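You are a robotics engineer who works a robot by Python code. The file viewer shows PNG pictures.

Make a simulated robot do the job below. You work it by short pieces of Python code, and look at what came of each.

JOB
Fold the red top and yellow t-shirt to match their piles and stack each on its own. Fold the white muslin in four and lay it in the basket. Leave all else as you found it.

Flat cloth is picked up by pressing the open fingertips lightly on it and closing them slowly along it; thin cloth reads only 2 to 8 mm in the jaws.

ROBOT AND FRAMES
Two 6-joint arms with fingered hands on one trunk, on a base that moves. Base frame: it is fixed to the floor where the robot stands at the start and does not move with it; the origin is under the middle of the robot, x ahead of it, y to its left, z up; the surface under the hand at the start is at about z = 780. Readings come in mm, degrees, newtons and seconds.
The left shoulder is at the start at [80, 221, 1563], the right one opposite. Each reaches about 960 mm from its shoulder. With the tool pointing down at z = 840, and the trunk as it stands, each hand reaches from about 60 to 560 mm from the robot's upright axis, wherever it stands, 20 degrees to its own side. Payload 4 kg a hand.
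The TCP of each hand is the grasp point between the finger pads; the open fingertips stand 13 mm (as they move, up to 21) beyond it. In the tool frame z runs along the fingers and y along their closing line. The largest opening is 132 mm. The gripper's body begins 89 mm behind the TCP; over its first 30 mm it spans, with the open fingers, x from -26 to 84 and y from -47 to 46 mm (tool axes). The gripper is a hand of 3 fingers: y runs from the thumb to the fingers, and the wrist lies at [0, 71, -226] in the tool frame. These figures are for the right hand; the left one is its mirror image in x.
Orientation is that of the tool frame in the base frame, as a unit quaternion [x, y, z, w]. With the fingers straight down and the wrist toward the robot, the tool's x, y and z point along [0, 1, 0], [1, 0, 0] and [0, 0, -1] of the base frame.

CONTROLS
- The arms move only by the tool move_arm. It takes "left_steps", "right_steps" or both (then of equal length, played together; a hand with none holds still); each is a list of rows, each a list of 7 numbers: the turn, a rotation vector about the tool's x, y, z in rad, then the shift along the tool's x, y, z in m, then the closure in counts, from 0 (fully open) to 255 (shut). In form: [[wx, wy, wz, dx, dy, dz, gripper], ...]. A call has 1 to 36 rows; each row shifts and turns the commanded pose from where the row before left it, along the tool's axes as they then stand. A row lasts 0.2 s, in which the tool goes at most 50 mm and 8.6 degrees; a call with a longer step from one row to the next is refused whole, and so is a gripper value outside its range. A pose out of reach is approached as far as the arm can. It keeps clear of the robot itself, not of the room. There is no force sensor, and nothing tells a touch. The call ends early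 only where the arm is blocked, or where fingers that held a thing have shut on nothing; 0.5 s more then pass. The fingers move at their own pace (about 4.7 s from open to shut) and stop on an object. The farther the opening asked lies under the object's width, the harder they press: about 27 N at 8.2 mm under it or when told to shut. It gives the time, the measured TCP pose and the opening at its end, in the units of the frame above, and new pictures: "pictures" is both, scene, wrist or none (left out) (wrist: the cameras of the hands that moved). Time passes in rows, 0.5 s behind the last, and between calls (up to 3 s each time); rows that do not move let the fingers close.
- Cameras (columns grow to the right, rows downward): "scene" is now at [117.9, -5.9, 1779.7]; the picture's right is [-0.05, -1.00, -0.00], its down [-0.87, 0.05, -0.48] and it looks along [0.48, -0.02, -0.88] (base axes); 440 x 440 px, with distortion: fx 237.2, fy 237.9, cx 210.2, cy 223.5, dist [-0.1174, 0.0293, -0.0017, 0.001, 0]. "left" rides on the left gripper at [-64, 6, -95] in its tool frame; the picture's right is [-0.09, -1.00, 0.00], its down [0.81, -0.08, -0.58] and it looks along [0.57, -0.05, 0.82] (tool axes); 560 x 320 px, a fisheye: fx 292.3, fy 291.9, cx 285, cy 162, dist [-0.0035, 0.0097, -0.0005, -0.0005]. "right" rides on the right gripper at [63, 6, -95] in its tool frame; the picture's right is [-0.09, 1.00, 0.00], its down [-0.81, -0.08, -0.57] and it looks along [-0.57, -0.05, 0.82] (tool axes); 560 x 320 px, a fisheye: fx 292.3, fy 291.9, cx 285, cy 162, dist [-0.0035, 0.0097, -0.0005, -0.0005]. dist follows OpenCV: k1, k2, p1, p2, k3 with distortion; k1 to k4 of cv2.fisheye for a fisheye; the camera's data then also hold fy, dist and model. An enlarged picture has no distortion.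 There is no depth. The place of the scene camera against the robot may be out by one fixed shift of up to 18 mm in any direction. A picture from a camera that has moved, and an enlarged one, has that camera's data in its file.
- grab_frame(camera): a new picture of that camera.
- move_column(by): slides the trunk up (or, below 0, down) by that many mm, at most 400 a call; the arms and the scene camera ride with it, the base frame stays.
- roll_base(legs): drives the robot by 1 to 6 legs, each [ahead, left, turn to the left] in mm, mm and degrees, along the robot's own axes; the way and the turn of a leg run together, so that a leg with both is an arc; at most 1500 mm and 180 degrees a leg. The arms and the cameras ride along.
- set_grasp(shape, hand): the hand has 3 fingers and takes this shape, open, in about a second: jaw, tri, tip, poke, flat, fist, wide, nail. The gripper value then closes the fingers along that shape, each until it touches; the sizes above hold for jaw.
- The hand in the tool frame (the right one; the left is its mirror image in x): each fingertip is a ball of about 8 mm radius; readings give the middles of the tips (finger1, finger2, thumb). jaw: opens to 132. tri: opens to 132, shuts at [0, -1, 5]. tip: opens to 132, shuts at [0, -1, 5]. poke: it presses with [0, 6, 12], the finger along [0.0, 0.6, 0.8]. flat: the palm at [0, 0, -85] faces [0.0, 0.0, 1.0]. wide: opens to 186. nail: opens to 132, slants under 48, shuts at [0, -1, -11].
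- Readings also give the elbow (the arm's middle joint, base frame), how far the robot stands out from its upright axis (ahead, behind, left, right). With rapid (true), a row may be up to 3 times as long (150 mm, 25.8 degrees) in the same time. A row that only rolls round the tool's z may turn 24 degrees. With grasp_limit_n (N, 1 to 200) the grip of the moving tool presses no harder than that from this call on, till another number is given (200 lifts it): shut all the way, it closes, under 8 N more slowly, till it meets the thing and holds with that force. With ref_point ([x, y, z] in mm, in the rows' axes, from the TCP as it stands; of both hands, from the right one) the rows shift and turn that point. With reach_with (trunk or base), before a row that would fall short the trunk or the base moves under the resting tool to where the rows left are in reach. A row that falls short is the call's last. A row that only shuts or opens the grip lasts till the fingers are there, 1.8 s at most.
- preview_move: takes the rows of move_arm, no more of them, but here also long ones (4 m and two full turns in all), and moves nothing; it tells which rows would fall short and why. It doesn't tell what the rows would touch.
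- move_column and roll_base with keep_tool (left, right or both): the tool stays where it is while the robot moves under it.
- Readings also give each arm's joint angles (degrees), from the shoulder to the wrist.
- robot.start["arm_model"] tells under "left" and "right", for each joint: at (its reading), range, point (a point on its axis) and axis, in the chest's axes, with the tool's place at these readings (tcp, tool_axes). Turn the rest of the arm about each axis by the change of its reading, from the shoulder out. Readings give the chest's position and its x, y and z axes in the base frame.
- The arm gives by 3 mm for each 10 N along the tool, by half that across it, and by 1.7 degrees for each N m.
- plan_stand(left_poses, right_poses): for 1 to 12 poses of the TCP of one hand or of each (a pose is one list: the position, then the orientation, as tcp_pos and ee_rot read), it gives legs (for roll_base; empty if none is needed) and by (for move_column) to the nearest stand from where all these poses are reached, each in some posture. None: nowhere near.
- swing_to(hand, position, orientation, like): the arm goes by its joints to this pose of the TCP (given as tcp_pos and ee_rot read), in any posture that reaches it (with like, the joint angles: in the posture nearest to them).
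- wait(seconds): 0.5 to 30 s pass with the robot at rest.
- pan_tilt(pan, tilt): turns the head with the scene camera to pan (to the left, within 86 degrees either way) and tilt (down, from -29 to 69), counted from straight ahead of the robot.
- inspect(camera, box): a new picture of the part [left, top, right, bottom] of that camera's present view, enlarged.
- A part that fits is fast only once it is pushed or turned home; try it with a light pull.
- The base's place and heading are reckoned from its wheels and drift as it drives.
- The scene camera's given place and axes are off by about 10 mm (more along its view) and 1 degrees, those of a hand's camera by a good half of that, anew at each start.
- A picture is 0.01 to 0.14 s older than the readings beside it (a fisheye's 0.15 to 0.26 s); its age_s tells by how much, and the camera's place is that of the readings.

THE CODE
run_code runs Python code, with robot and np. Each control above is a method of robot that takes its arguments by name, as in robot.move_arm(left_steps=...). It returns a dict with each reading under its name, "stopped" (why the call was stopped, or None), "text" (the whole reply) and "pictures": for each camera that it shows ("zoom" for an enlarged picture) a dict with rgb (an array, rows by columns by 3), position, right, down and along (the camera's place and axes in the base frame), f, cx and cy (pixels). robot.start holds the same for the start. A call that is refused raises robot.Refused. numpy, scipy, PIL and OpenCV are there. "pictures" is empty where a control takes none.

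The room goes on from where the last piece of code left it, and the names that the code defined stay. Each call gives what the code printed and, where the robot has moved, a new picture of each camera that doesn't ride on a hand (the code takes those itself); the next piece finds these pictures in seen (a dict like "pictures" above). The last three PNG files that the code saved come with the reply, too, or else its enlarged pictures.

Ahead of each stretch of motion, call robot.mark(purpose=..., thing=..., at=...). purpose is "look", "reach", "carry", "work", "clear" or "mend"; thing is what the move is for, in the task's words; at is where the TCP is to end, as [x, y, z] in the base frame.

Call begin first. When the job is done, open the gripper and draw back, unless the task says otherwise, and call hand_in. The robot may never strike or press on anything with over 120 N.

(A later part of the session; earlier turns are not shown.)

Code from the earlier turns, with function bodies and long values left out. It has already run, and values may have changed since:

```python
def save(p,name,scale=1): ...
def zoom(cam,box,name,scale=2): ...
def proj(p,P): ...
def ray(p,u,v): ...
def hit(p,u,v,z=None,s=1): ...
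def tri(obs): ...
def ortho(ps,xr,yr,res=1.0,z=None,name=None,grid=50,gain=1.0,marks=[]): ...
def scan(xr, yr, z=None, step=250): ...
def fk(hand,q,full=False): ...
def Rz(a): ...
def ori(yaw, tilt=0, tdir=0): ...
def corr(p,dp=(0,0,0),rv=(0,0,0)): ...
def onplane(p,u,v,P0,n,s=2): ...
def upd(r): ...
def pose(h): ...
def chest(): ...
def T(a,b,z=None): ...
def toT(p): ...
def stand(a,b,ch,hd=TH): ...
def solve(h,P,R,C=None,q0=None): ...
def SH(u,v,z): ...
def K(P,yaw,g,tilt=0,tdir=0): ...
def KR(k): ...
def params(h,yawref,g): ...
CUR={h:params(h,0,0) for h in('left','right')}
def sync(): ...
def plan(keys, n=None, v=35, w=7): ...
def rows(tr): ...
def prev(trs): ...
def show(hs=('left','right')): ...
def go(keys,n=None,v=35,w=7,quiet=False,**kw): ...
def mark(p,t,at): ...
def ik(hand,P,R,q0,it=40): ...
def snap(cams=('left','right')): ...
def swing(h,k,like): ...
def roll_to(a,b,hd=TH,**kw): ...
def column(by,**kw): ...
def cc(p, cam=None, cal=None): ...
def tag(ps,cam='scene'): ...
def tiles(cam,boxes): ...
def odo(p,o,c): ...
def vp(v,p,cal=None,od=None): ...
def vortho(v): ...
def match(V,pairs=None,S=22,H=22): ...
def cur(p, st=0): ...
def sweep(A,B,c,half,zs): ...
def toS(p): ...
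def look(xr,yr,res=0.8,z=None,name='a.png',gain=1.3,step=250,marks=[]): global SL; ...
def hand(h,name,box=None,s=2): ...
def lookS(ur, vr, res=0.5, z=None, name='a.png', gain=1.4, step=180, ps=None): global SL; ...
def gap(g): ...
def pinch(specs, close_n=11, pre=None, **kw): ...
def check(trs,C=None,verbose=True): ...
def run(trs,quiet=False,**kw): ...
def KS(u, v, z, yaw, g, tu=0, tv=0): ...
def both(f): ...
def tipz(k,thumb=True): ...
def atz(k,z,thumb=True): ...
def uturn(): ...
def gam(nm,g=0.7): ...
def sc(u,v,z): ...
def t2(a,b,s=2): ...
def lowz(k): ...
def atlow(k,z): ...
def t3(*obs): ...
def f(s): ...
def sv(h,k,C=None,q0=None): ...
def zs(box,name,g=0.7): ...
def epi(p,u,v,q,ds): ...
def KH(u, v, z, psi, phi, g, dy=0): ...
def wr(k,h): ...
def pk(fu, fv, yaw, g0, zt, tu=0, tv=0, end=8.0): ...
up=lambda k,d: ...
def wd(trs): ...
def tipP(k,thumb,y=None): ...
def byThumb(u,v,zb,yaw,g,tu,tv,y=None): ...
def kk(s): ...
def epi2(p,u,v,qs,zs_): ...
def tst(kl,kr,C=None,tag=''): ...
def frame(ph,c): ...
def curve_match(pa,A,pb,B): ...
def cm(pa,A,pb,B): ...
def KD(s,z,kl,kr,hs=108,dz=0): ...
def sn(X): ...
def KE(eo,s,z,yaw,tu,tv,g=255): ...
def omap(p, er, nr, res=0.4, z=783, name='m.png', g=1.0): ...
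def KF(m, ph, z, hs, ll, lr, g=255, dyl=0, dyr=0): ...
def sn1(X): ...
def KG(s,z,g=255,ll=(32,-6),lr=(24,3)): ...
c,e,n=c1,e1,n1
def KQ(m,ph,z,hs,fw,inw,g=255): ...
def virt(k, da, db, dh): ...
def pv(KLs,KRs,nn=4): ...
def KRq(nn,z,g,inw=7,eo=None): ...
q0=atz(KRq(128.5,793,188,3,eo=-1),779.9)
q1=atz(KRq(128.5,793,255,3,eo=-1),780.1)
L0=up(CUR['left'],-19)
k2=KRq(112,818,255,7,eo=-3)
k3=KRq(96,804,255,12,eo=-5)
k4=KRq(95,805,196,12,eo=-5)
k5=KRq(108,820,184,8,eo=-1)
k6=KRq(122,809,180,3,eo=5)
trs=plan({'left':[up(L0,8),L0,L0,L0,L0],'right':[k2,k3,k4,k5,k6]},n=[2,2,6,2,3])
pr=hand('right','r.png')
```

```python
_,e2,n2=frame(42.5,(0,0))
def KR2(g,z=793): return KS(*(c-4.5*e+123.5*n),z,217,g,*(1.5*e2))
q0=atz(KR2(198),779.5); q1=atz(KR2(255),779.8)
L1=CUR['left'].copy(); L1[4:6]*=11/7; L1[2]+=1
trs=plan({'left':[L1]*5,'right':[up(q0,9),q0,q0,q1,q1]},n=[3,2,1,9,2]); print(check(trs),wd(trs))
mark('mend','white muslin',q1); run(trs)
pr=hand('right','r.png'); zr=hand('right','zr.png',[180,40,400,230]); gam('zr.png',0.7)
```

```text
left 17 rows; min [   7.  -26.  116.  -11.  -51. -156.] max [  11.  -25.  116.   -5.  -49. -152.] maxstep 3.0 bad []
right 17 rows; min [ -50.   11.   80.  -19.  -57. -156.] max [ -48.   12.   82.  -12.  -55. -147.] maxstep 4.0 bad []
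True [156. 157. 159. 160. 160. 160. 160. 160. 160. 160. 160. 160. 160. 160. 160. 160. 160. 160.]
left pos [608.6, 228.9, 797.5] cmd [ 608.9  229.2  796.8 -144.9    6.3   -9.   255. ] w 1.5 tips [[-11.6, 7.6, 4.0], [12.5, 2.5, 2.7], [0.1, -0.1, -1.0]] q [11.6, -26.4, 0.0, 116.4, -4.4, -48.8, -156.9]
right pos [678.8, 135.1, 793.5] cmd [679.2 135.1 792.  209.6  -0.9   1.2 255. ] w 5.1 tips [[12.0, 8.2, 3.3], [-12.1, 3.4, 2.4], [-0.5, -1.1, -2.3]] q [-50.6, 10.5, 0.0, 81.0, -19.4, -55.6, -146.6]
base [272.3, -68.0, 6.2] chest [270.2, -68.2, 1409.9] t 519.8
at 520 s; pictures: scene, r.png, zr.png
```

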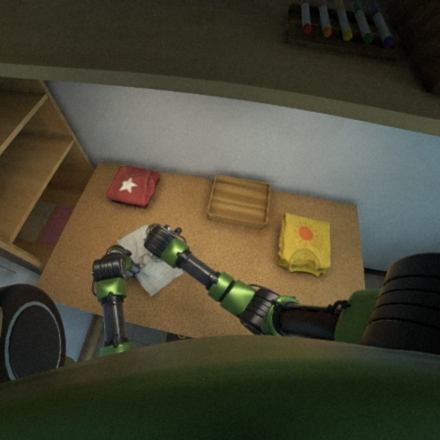

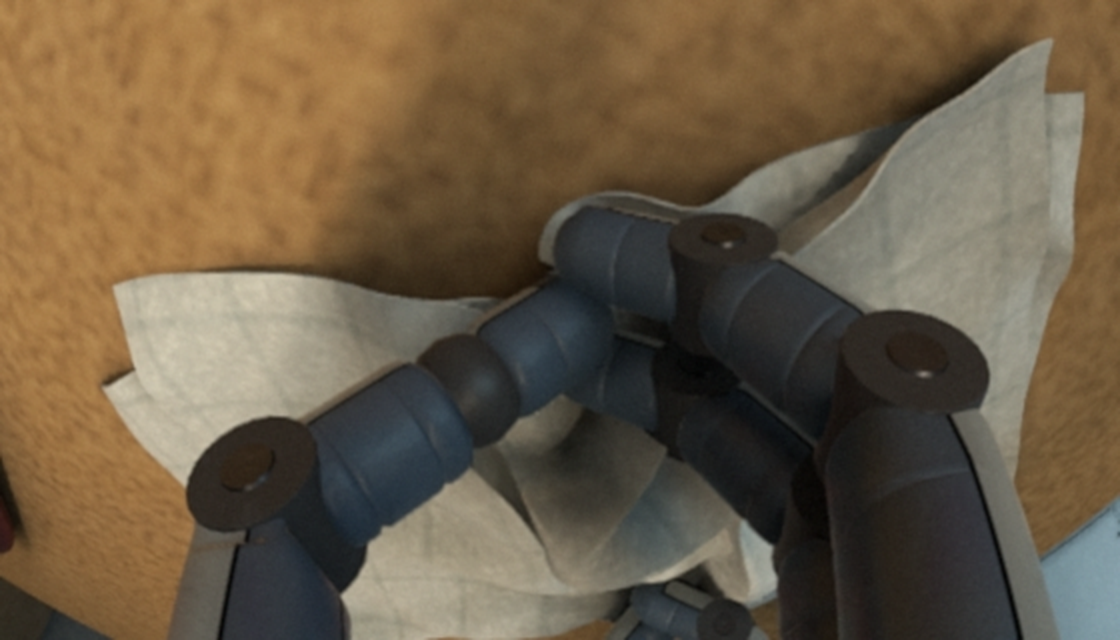

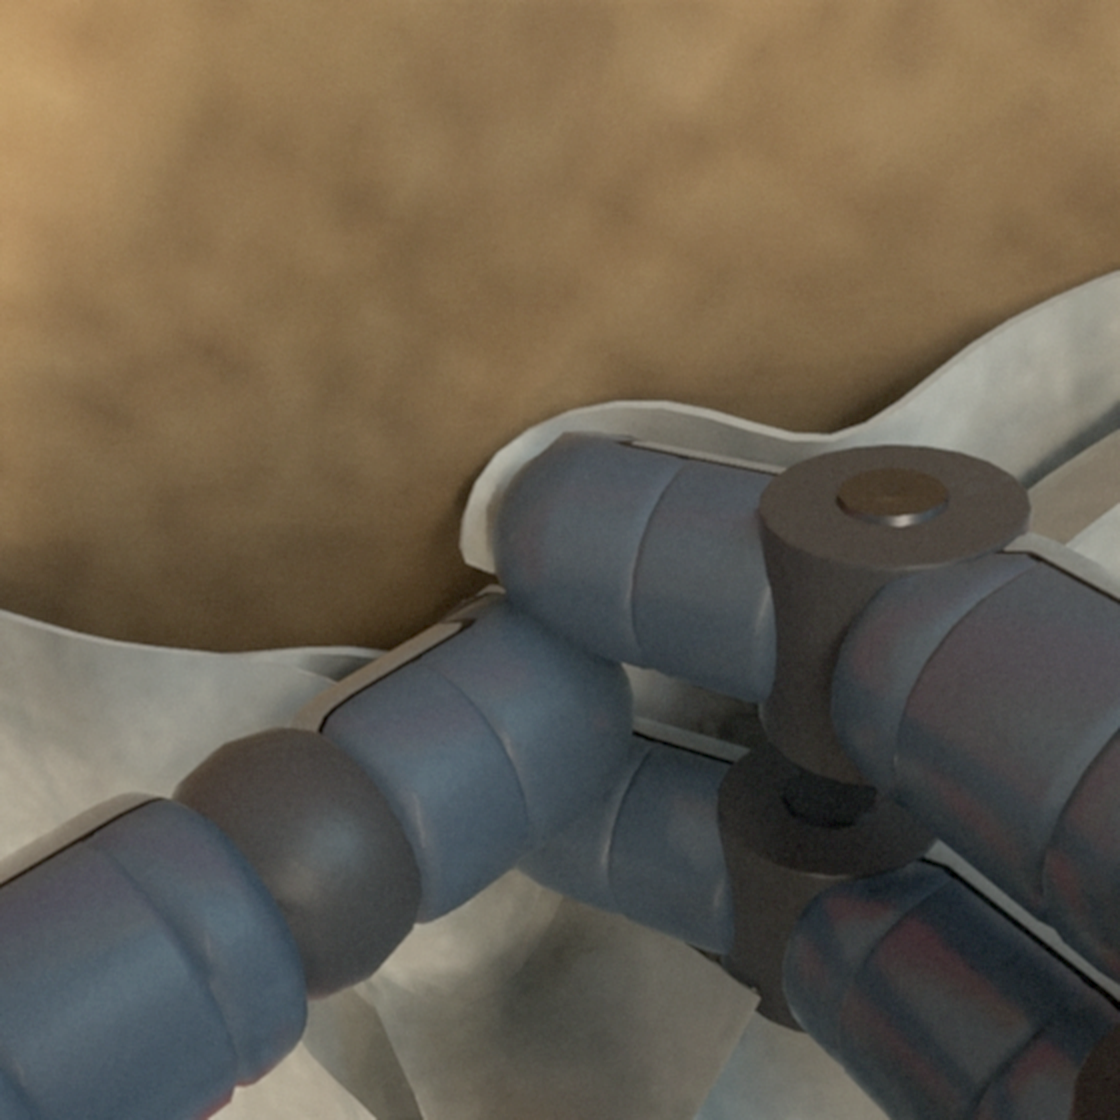

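```python
mm=(toS(CUR['left'][:3])+toS(CUR['right'][:3]))/2; print(mm,np.linalg.norm(CUR['left'][:2]-CUR['right'][:2]))
def KQ2(m,ph,z,hs,fw,g=255,il=7,ir=3):
    _,e2,n2=frame(ph,m); m=np.array(m,float)
    return KS(*(m+hs*e2),z,ph-180,g,*(fw*n2-il*e2)),KS(*(m-hs*e2),z,ph+180-3,g,*(fw*n2+ir*e2))
ks=[KQ2(mm,43.5,835,60,0,il=9),KQ2(mm,43,900,61.5,1),KQ2(mm+[12,-2],39,965,62,4)]
trs=plan({'left':[k[0] for k in ks],'right':[k[1] for k in ks]},n=[4,4,4]); ok=check(trs); print(wd(trs))
if ok:
    mark('work','white muslin',ks[-1][1]); run(trs)
    pr=hand('right','r.png'); pl=hand('left','l.png'); zS=zs([80,170,220,310],'zs.png',0.7)
```

```text
[615.2 263.6] 117.46427770340428
left 12 rows; min [   7.  -26.  116.  -10.  -76. -160.] max [  11.  -21.  140.   -4.  -49. -154.] maxstep 3.0 bad []
right 12 rows; min [ -50.   10.   80.  -19.  -78. -157.] max [ -49.   12.  107.  -13.  -55. -147.] maxstep 3.0 bad []
[160. 161. 162. 163. 163. 163. 161. 160. 159. 158. 158. 159. 159.]
left pos [623.7, 230.7, 965.0] cmd [ 623.2  231.4  965.  -148.4    7.1   -3.9  255. ] w 1.3 tips [[-11.4, 5.8, 4.1], [12.5, 2.5, 2.7], [0.1, -0.1, -1.0]] q [6.9, -21.4, 0.0, 141.2, -8.3, -76.0, -160.2]
right pos [688.3, 125.2, 964.3] cmd [688.2 125.8 965.  208.6   1.8   4.7 255. ] w 1.3 tips [[12.6, 3.0, 2.4], [-12.7, 1.1, 2.5], [-0.3, 1.1, -1.8]] q [-49.1, 11.7, 0.0, 107.7, -16.0, -78.3, -155.1]
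base [272.3, -68.0, 6.2] chest [271.3, -67.7, 1409.9] t 522.7
at 524 s; pictures: scene, r.png, l.png, zs.png
```

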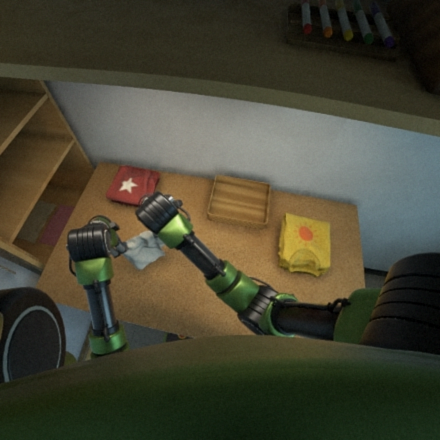

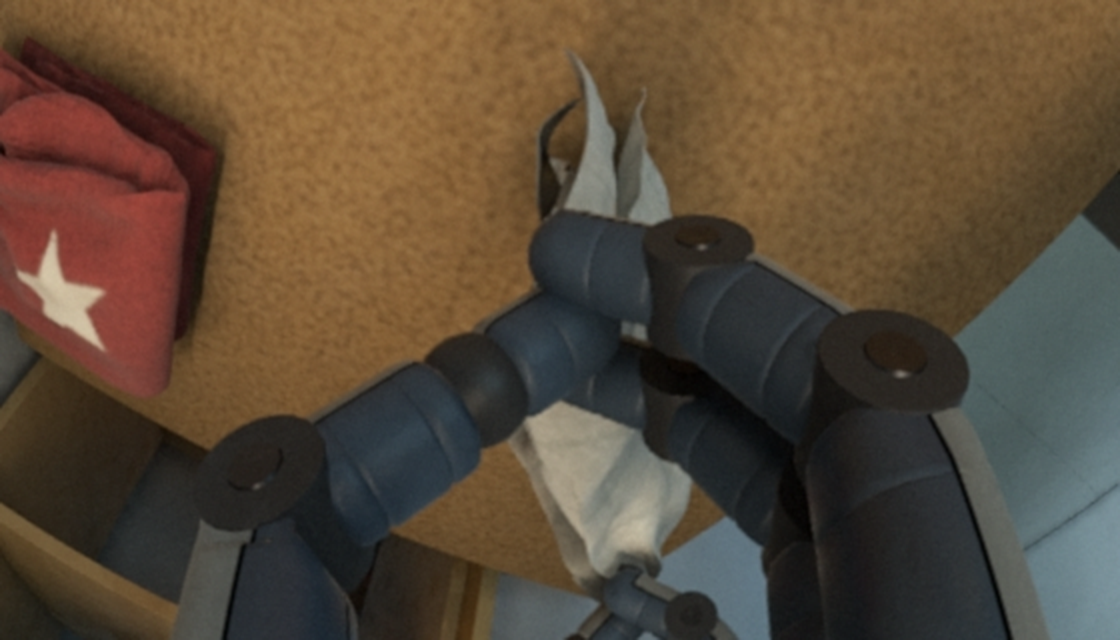

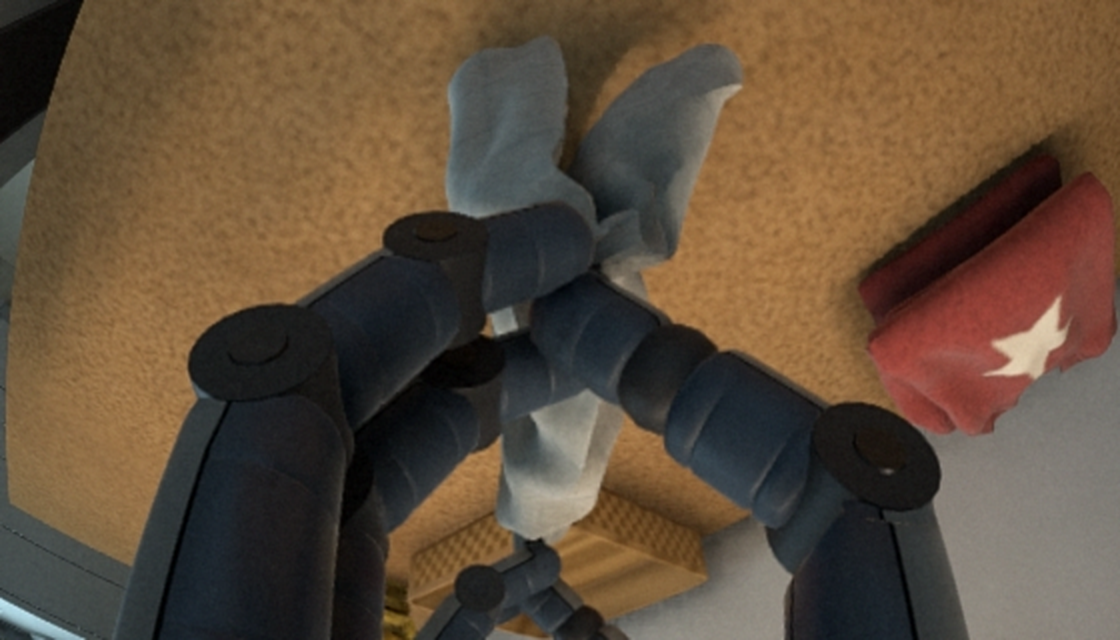

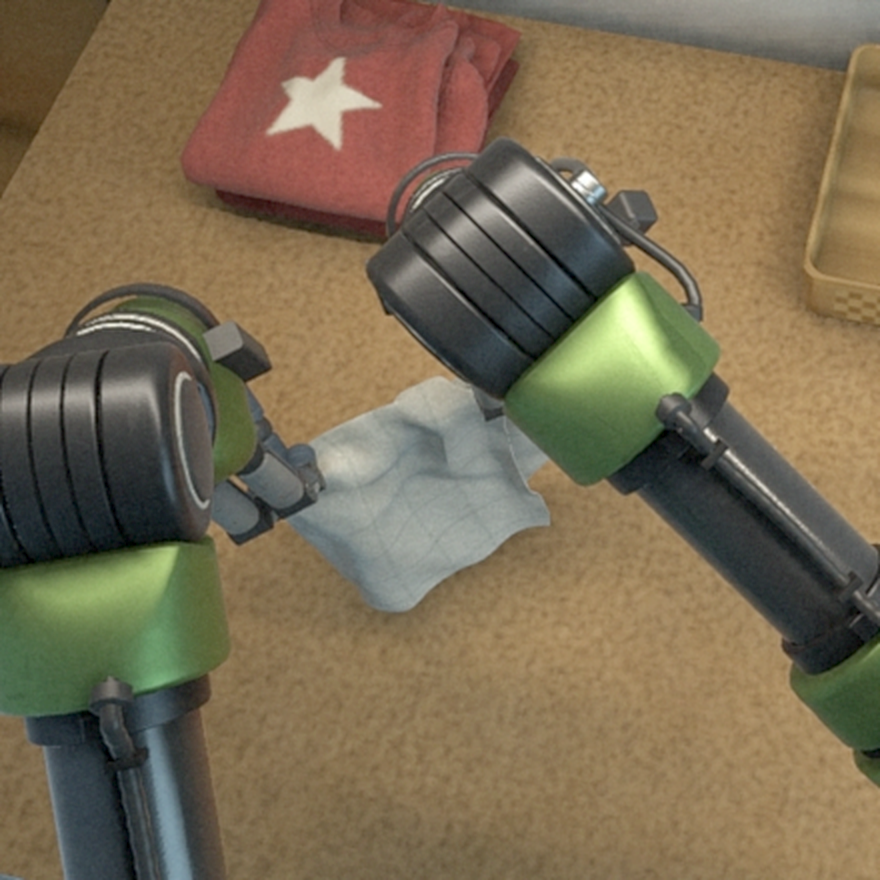

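```python
zr=hand('right','zr.png',[230,10,370,150]); gam('zr.png',0.7)
zl=hand('left','zl.png',[215,200,335,320]); gam('zl.png',0.7)
zS2=zs([115,222,178,285],'zs.png',0.7)
for a,b in [((zS,549,526),(pr,643,90)),((zS,400,612),(pl,545,38)),((zS,385,610),(pl,470,55))]:
    X,er=tri([(a[0],a[1]/2,a[2]/2),(b[0],b[1]/2,b[2]/2)]); print(sn(X),er)
print(sn(pose('left')[0]),sn(pose('right')[0]))
```

```text
[-25.0, 120.0, 778.0] [2.5, 2.5]
[5.0, 19.0, 720.0] [7.4, 7.4]
[-25.0, 12.0, 794.0] [0.2, 0.2]
[10.0, 14.0, 965.0] [-3.0, 137.0, 964.0]
at 525 s; pictures: zr.png, zl.png, zs.png
```

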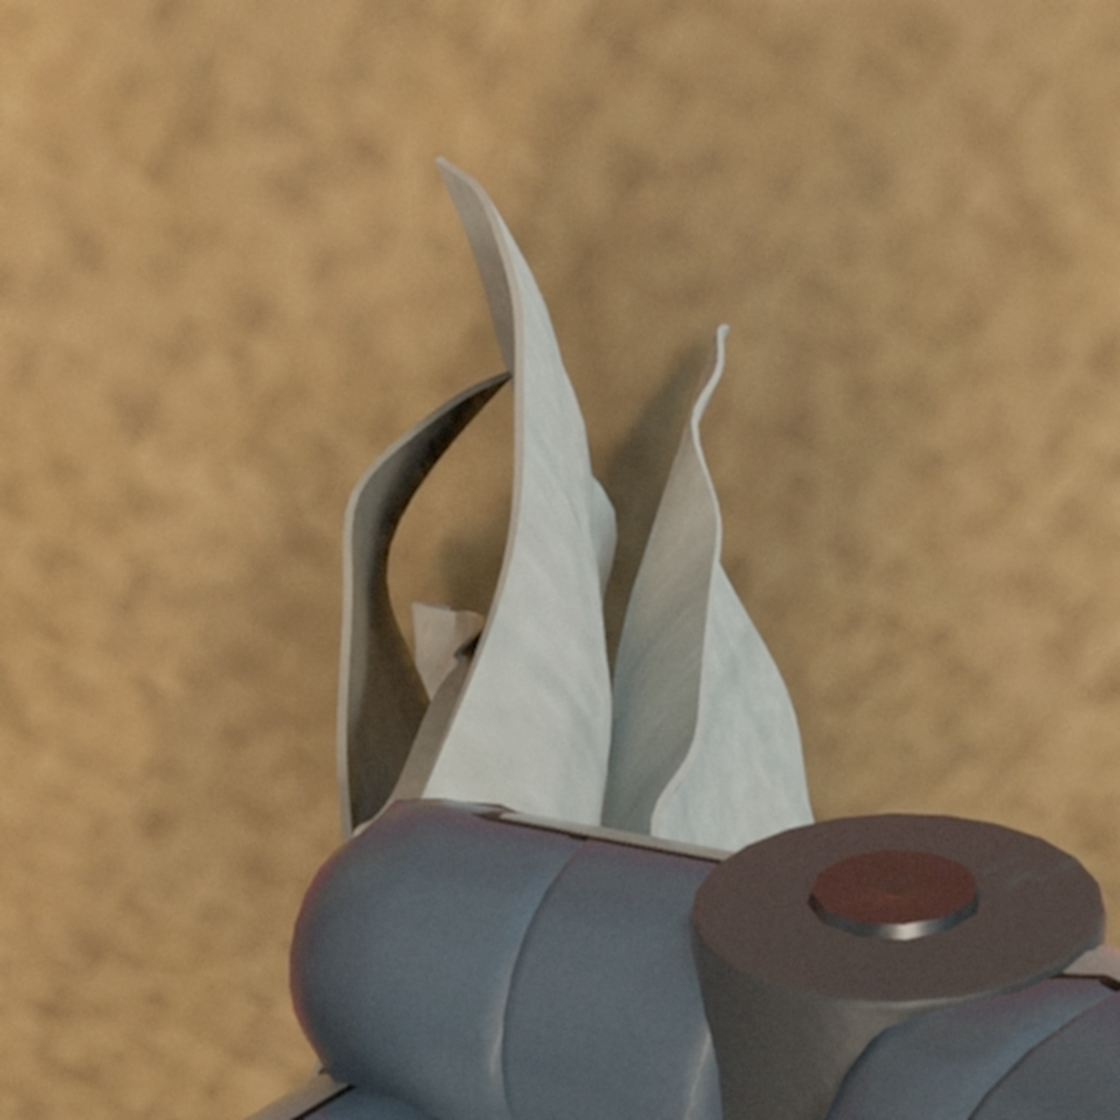

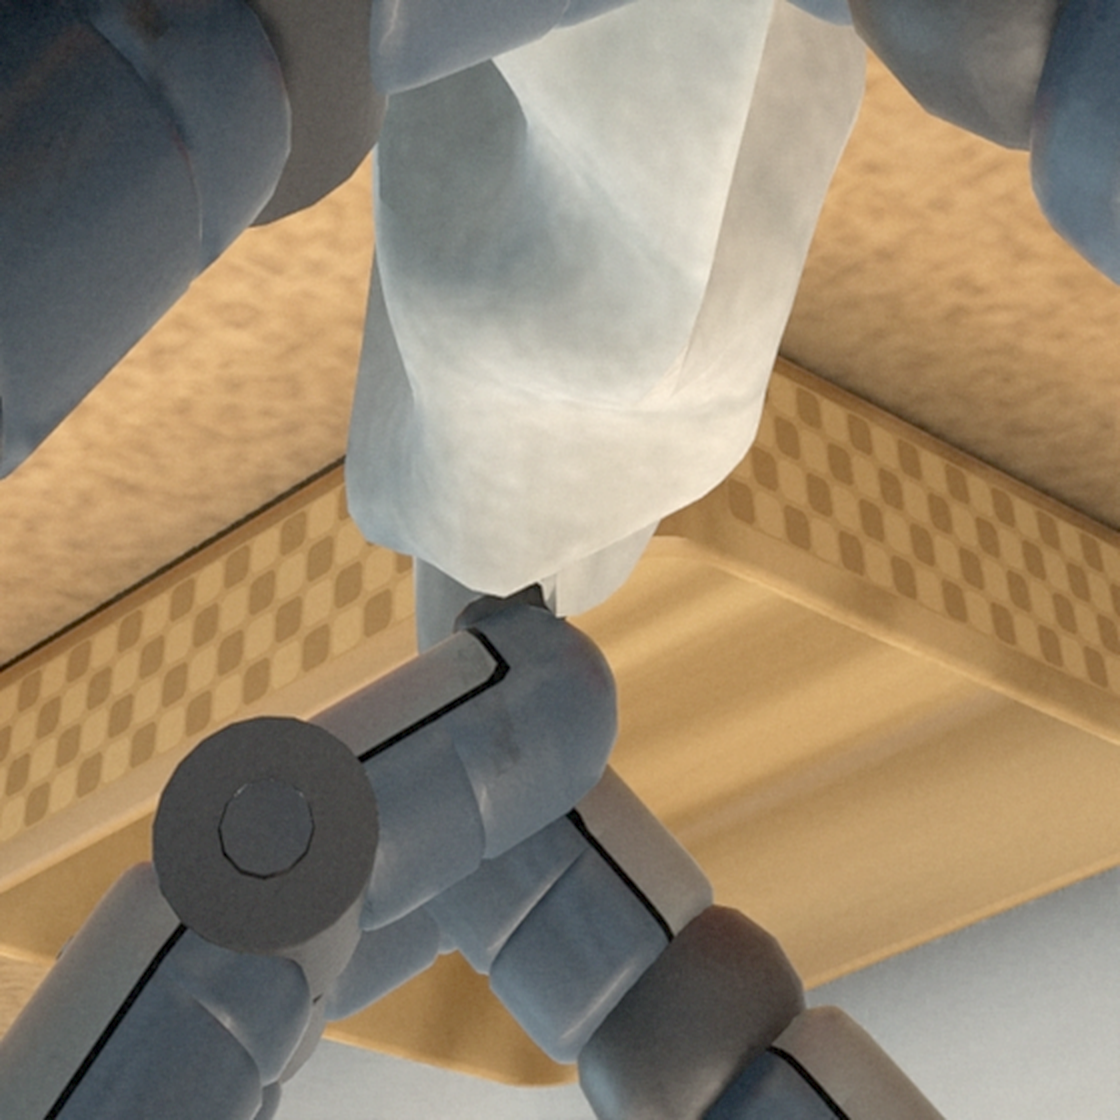

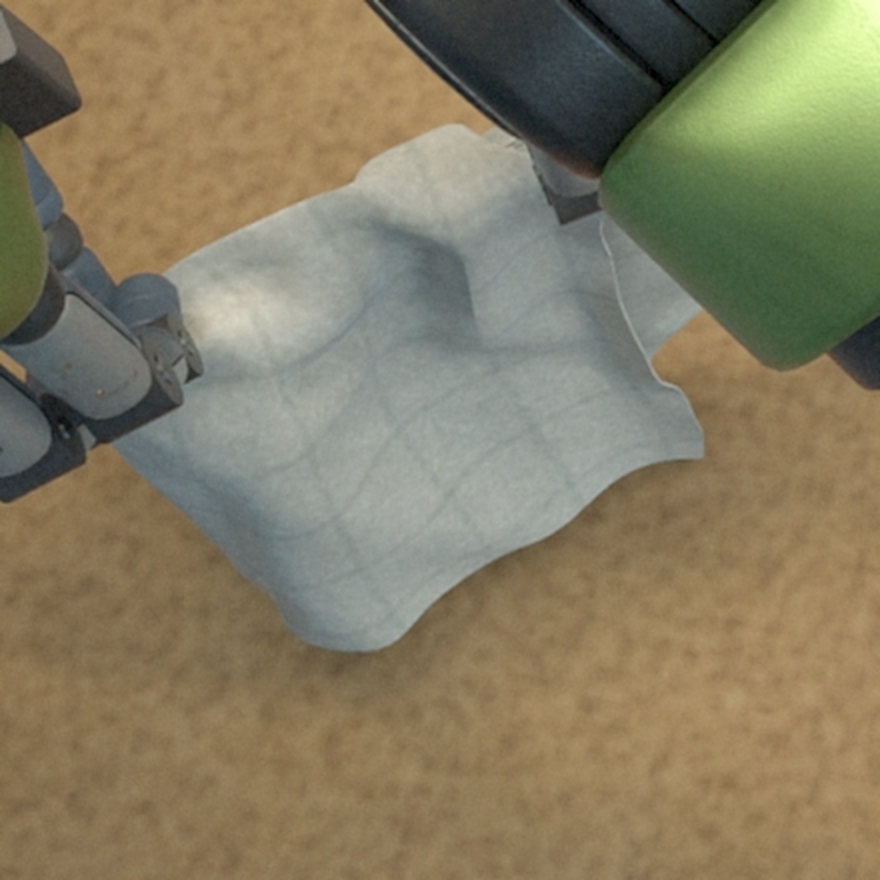

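```python
P,R=pose('right')[0],KR(CUR['right'])
def intool(p,u,v,x):
    d=R.T@ray(p,(u+0.5)/2-0.5,(v+0.5)/2-0.5); o=R.T@(p['position']-P); return np.round(o+d*(x-o[0])/d[0],1)
for nm,uv,x in [('thumb disc',(258,470),10),('thumb disc outer',(195,490),10),('thumb disc low',(235,425),10),('thumb mid',(430,360),0),('thumb tip low',(540,290),0),('finger disc',(895,352),22),('finger disc out',(968,375),22),('finger joint',(697,238),20)]: print(nm,intool(pr,*uv,x))
zB=zs([195,160,285,250],'zb.png',0.9)
```

```text
thumb disc [ 10. -38. -42.]
thumb disc outer [ 10.  -46.9 -45.7]
thumb disc low [ 10.  -45.8 -33.7]
thumb mid [  0.  -23.   -9.2]
thumb tip low [ 0.  -5.   9.6]
finger disc [ 22.   36.1 -42.8]
finger disc out [ 22.   42.7 -47.6]
finger joint [ 20.   20.6 -12.2]
at 525 s; pictures: zb.png
```

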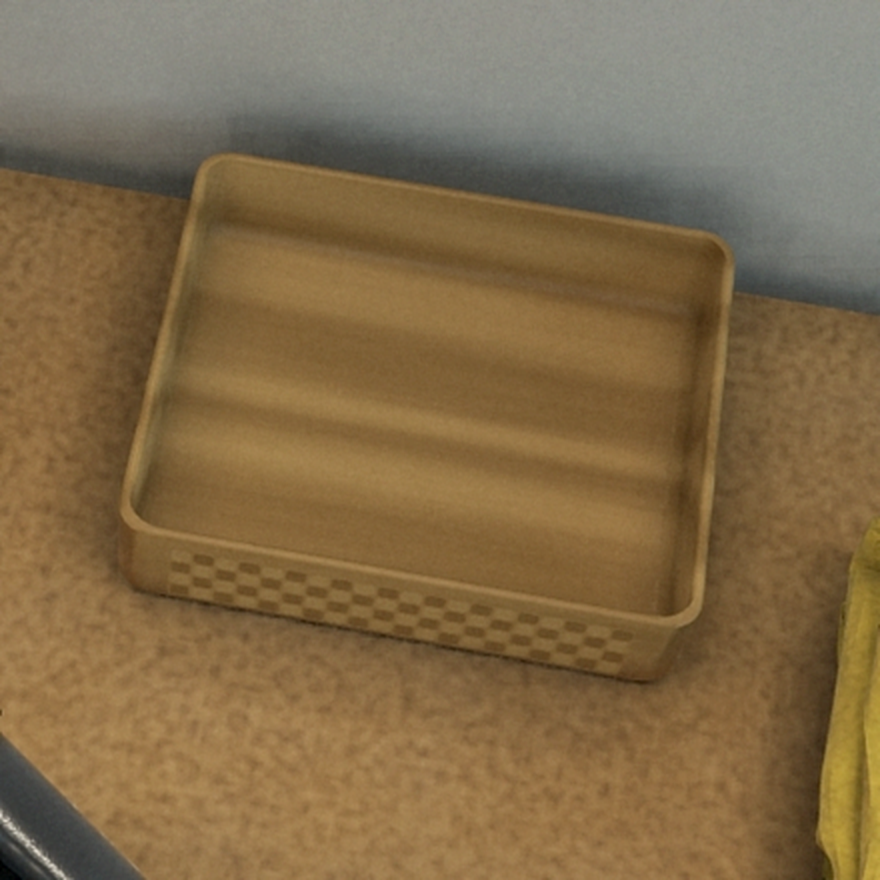

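```python
print('base',[toS(hit(zB,*uv,781,2)).tolist() for uv in [(150,594),(400,640),(640,682)]])
rim=[toS(hit(zB,*uv,834,2)).tolist() for uv in [(400,572),(480,196),(130,480),(195,195),(704,550),(727,290)]]; print('rim',rim)
print('floor',[toS(hit(zB,*uv,785,2)).tolist() for uv in [(260,236),(650,302)]], 'wall',toS(hit(zB,800,301,781,2)),toS(hit(zB,100,186,781,2)))
bc=np.mean([r[1] for r in rim[2:]])+3; af=rim[1][0]; print(bc,af)
aE=min(af-31,992)
ks=[KQ2((690,150),22,976,61,10),KQ2((765,bc+28),5,976,61,17),KQ2((828,bc),-1,962,61,21),KQ2((888,bc),-1,920,61,24),KQ2((940,bc),-1,868,61,26),KQ2((aE-14,bc),-1,830,61,27),KQ2((aE,bc),-1,813,61,28)]
trs=plan({'left':[k[0] for k in ks],'right':[k[1] for k in ks]},n=[6,6,3,3,3,3,3]); ok=check(trs); print(wd(trs))
r=robot.preview_move(**{h+'_steps':rows(t) for h,t in trs.items()}); print(r['text'][:400])
if ok and 'every row' in r['text'] and wd(trs).min()>148 and 1012<af<1032:
    mark('carry','white muslin',ks[-1][1]); run(trs)
    pr=hand('right','r.png'); pl=hand('left','l.png'); zS=zs([185,150,295,260],'zs.png',0.8)
```

```text
base [[821.7, 62.6], [820.0, -45.9], [819.6, -148.3]]
rim [[822.5, -39.5], [1019.6, -49.3], [844.3, 76.2], [995.5, 75.4], [856.6, -160.4], [989.5, -161.1]]
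floor [[1016.4, 46.6], [1014.0, -135.8]] wall [1031.3 -204.9] [1033.8  126.1]
-39.474999999999994 1019.6
left 27 rows; min [ -36.  -21.   43.  -60.  -76. -160.] max [   7.   31.  141.   -8.  -12. -110.] maxstep 8.0 bad []
right 27 rows; min [ -49.  -12.   76.  -43.  -79. -155.] max [  -3.   12.  132.  -16.  -24. -128.] maxstep 6.0 bad []
[159. 158. 157. 157. 156. 156. 156. 156. 156. 156. 156. 155. 155. 155. 155. 155. 155. 154. 154. 154. 154. 154. 153. 153. 153. 153. 153. 153.]
every row is in reach
left fingertips at the last pose, as now bent (base frame): [[983.0, -95.0, 804.0], [982.0, -119.0, 810.0], [984.0, -106.0, 812.0]]
right fingertips at the last pose, as now bent (base frame): [[962.0, -239.0, 808.0], [967.0, -215.0, 810.0], [964.0, -227.0, 813.0]]
left pos [984.3, -106.6, 811.4] cmd [ 984.2 -106.1  813.  -188.4   26.7  -11.   255. ] w 1.1 tips [[-11.4, 5.8, 4.1], [12.5, 2.5, 2.7], [0.1, -0.1, -1.0]] q [-29.8, 29.6, 0.0, 45.5, -56.0, -12.7, -113.6]
right pos [966.5, -227.9, 811.6] cmd [ 966.4 -226.8  813.   168.6   28.1   -1.1  255. ] w 1.1 tips [[12.6, 3.0, 2.4], [-12.7, 1.1, 2.5], [-0.3, 1.1, -1.8]] q [-3.4, 8.4, 0.0, 77.0, -42.7, -24.7, -128.1]
base [272.3, -68.0, 6.2] chest [273.4, -69.6, 1409.9] t 531.5
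at 532 s; pictures: scene, r.png, l.png, zs.png
```

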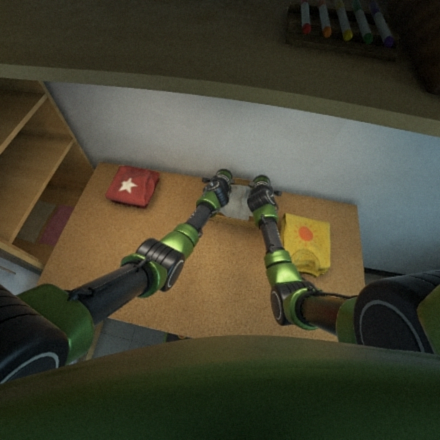

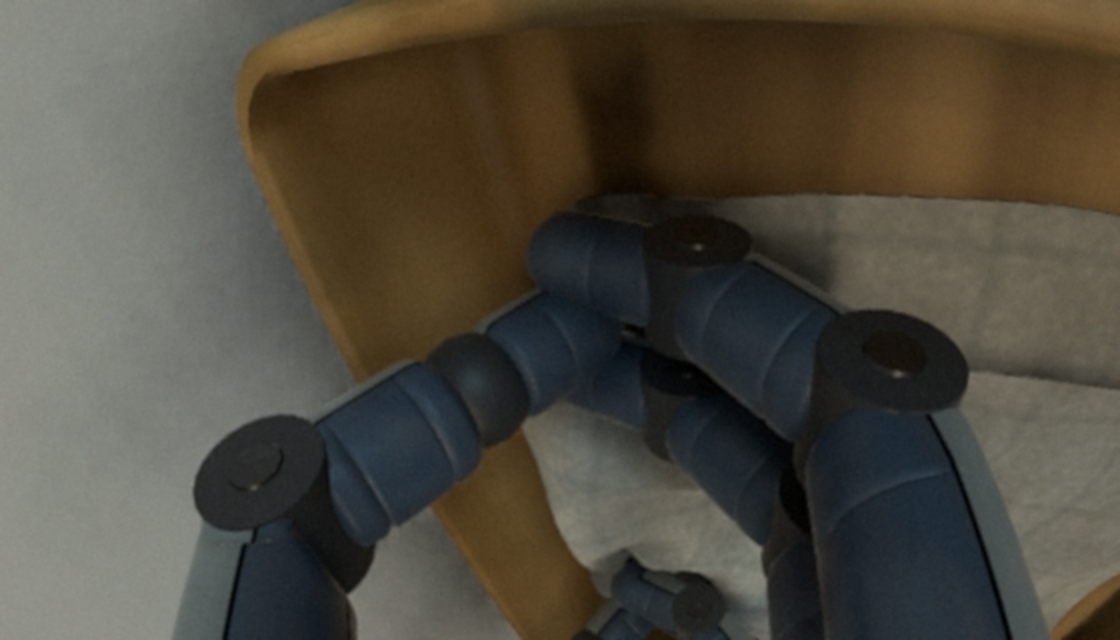

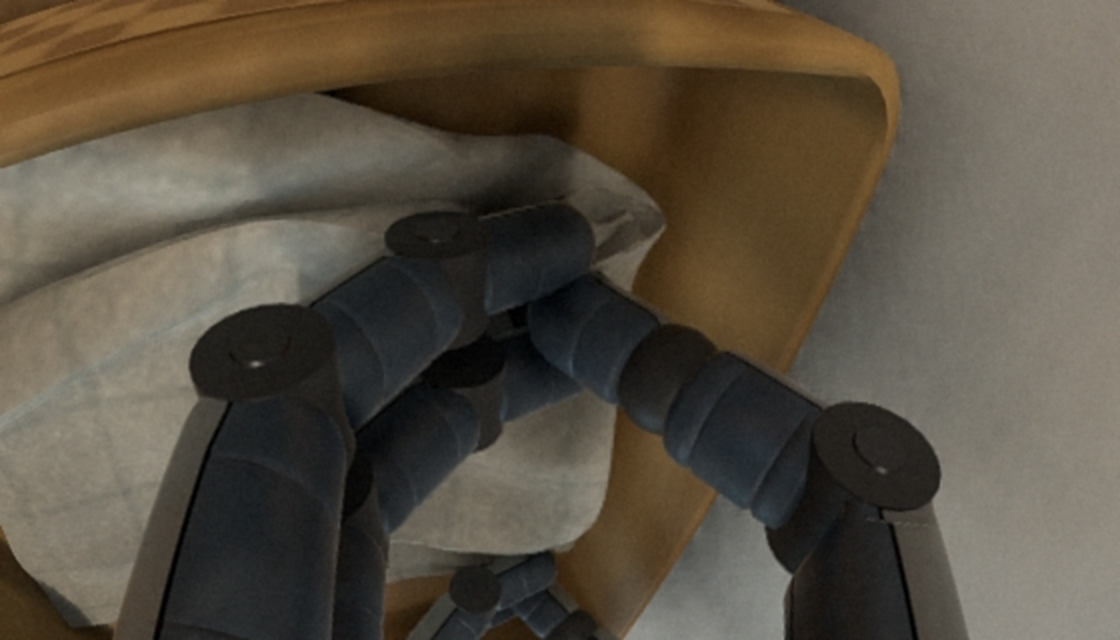

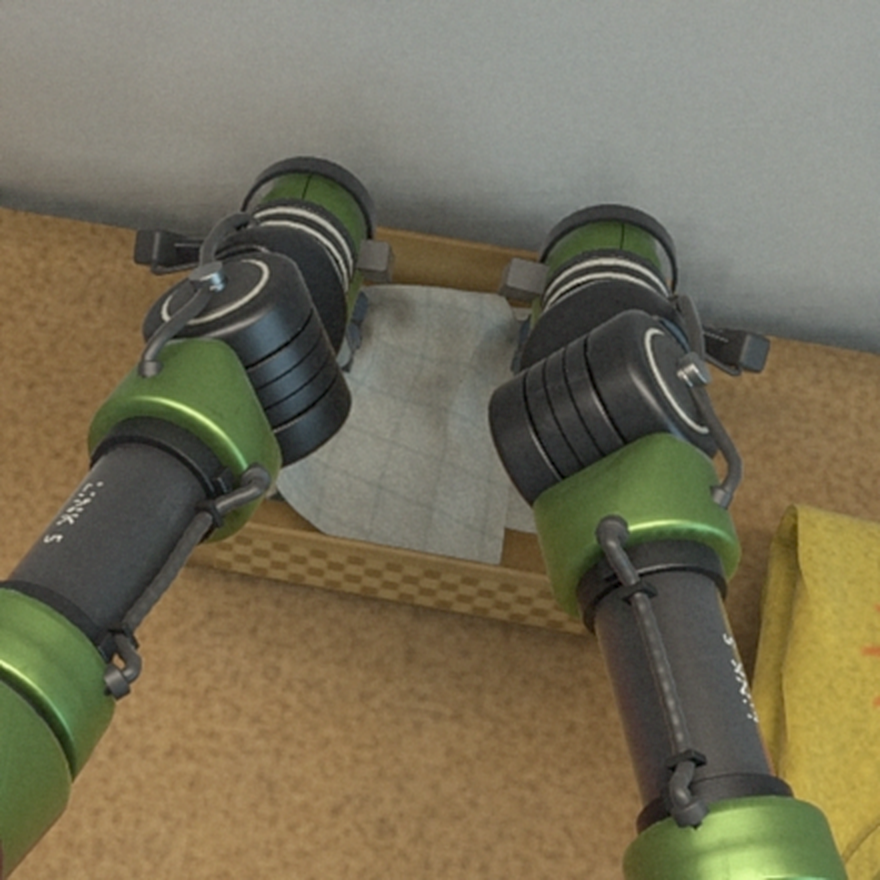

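```python
ks=[KQ2((aE-1,bc),-1,809,61,27),KQ2((aE-9,bc),-1,814,61,27,g=208),KQ2((aE-12,bc),-1,850,62,26,g=200),KQ2((aE-45,bc),-1,915,85,22,g=190,il=10,ir=8),KQ2((aE-110,bc),-1,945,140,16,g=186,il=14,ir=14)]
trs=plan({'left':[k[0] for k in ks],'right':[k[1] for k in ks]},n=[1,6,3,3,4]); ok=check(trs); print(wd(trs))
mark('clear','white muslin',ks[-1][1]); run(trs)
pr=hand('right','r.png'); pl=hand('left','l.png'); zS=zs([195,160,285,250],'zs.png',0.8)
```

```text
left 17 rows; min [ -30.   13.   43.  -57.  -53. -171.] max [ -19.   31.   98.    7.  -12. -112.] maxstep 8.0 bad [(16, 0, 95, -51, -169), (17, 0, 98, -53, -171)]
right 17 rows; min [  -4.   -4.   75.  -44.  -57. -170.] max [  13.    9.  117.    7.  -24. -127.] maxstep 8.0 bad [(17, 0, 117, -57, -170)]
[153. 153. 153. 153. 153. 153. 153. 153. 154. 154. 156. 169. 199. 231. 267. 311. 351. 380.]
left pos [887.0, -14.3, 944.1] cmd [ 886.6  -13.8  945.  -188.4   13.8  -16.2  186. ] w 35.5 tips [[-12.2, 25.9, 6.0], [12.7, 25.5, 4.5], [0.7, -27.2, 3.6]] q [-19.4, 12.1, 0.0, 98.5, 5.9, -53.3, -170.5]
right pos [845.5, -291.2, 943.9] cmd [ 845.7 -290.8  945.   168.6   17.9   11.5  186. ] w 33.2 tips [[12.3, 25.8, 4.8], [-11.9, 24.5, 6.5], [0.4, -25.8, 3.8]] q [12.7, -4.3, 0.0, 118.1, 7.3, -57.3, -170.3]
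base [272.3, -68.0, 6.2] chest [272.8, -69.4, 1409.9] t 535.7
at 536 s; pictures: scene, r.png, l.png, zs.png
```

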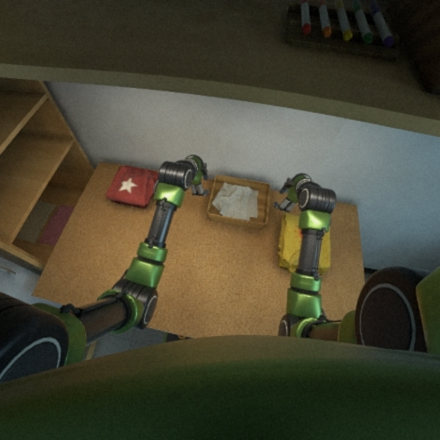

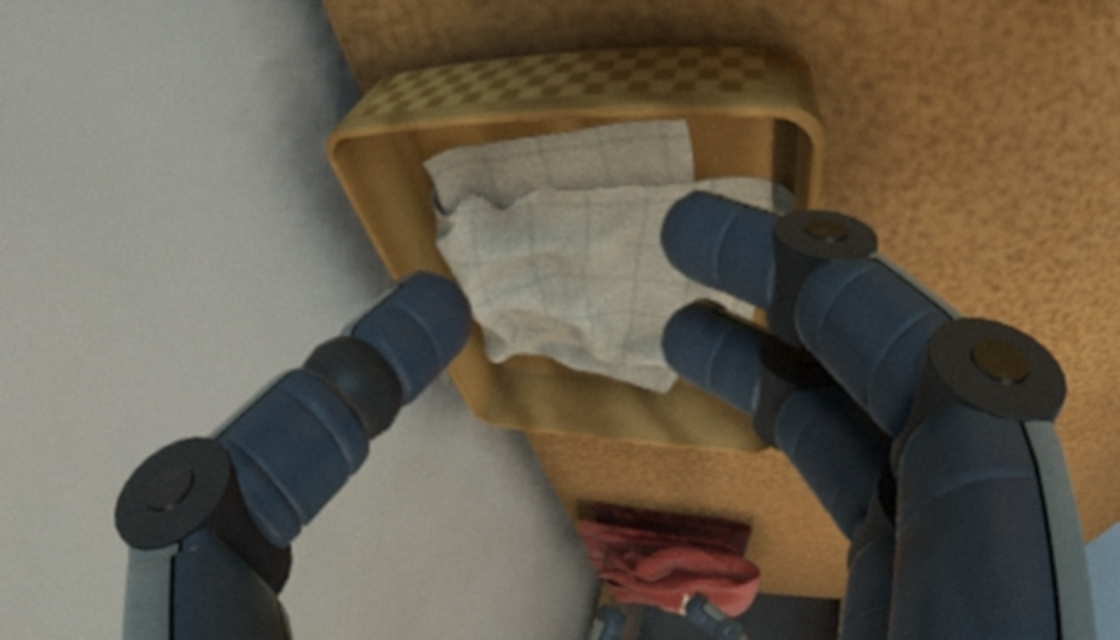

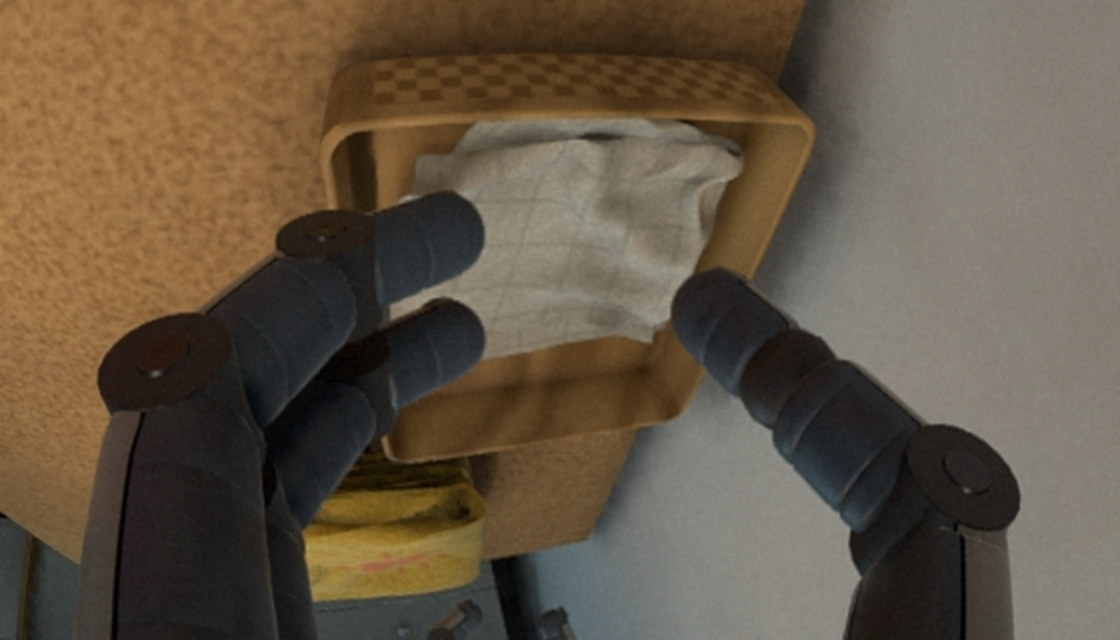

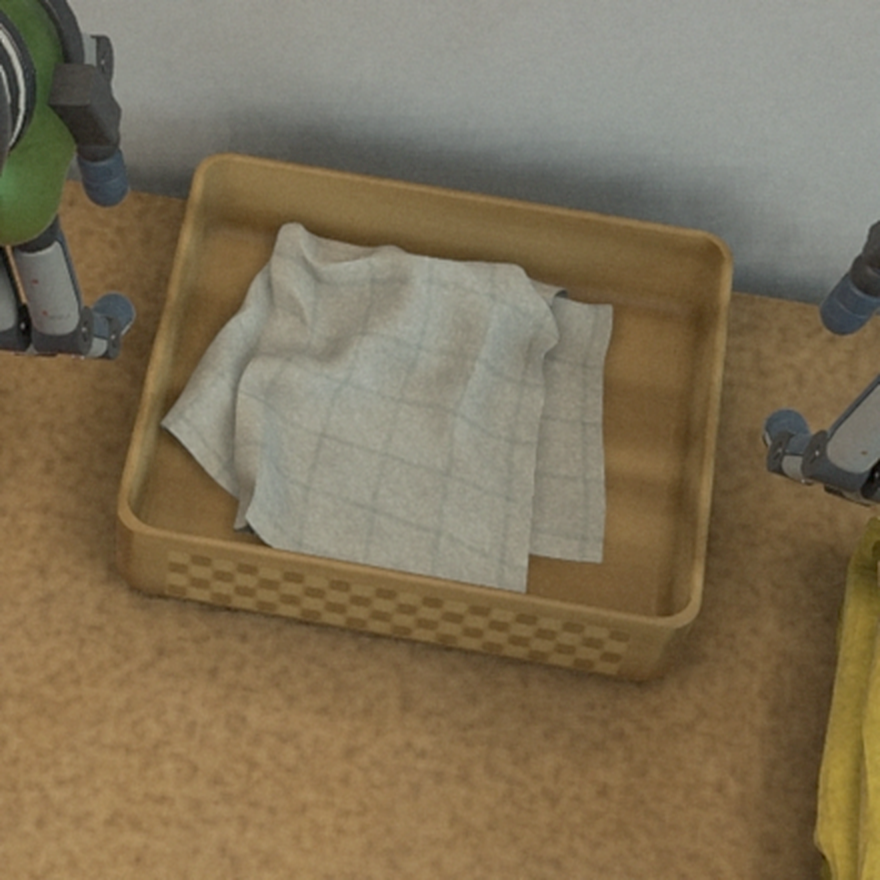

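```python
c=np.array([0.,0.]); e=np.array([0.,1.]); n=np.array([1.,0.])
omap(zS,(-170,90),(800,1040),res=0.3,z=790,name='m1.png',g=0.8)
zr=hand('right','zr.png',[200,40,420,220]); gam('zr.png',0.7)
zl=hand('left','zl.png',[160,40,390,200]); gam('zl.png',0.7)
```

```text
at 536 s; pictures: m1.png, zr.png, zl.png
```

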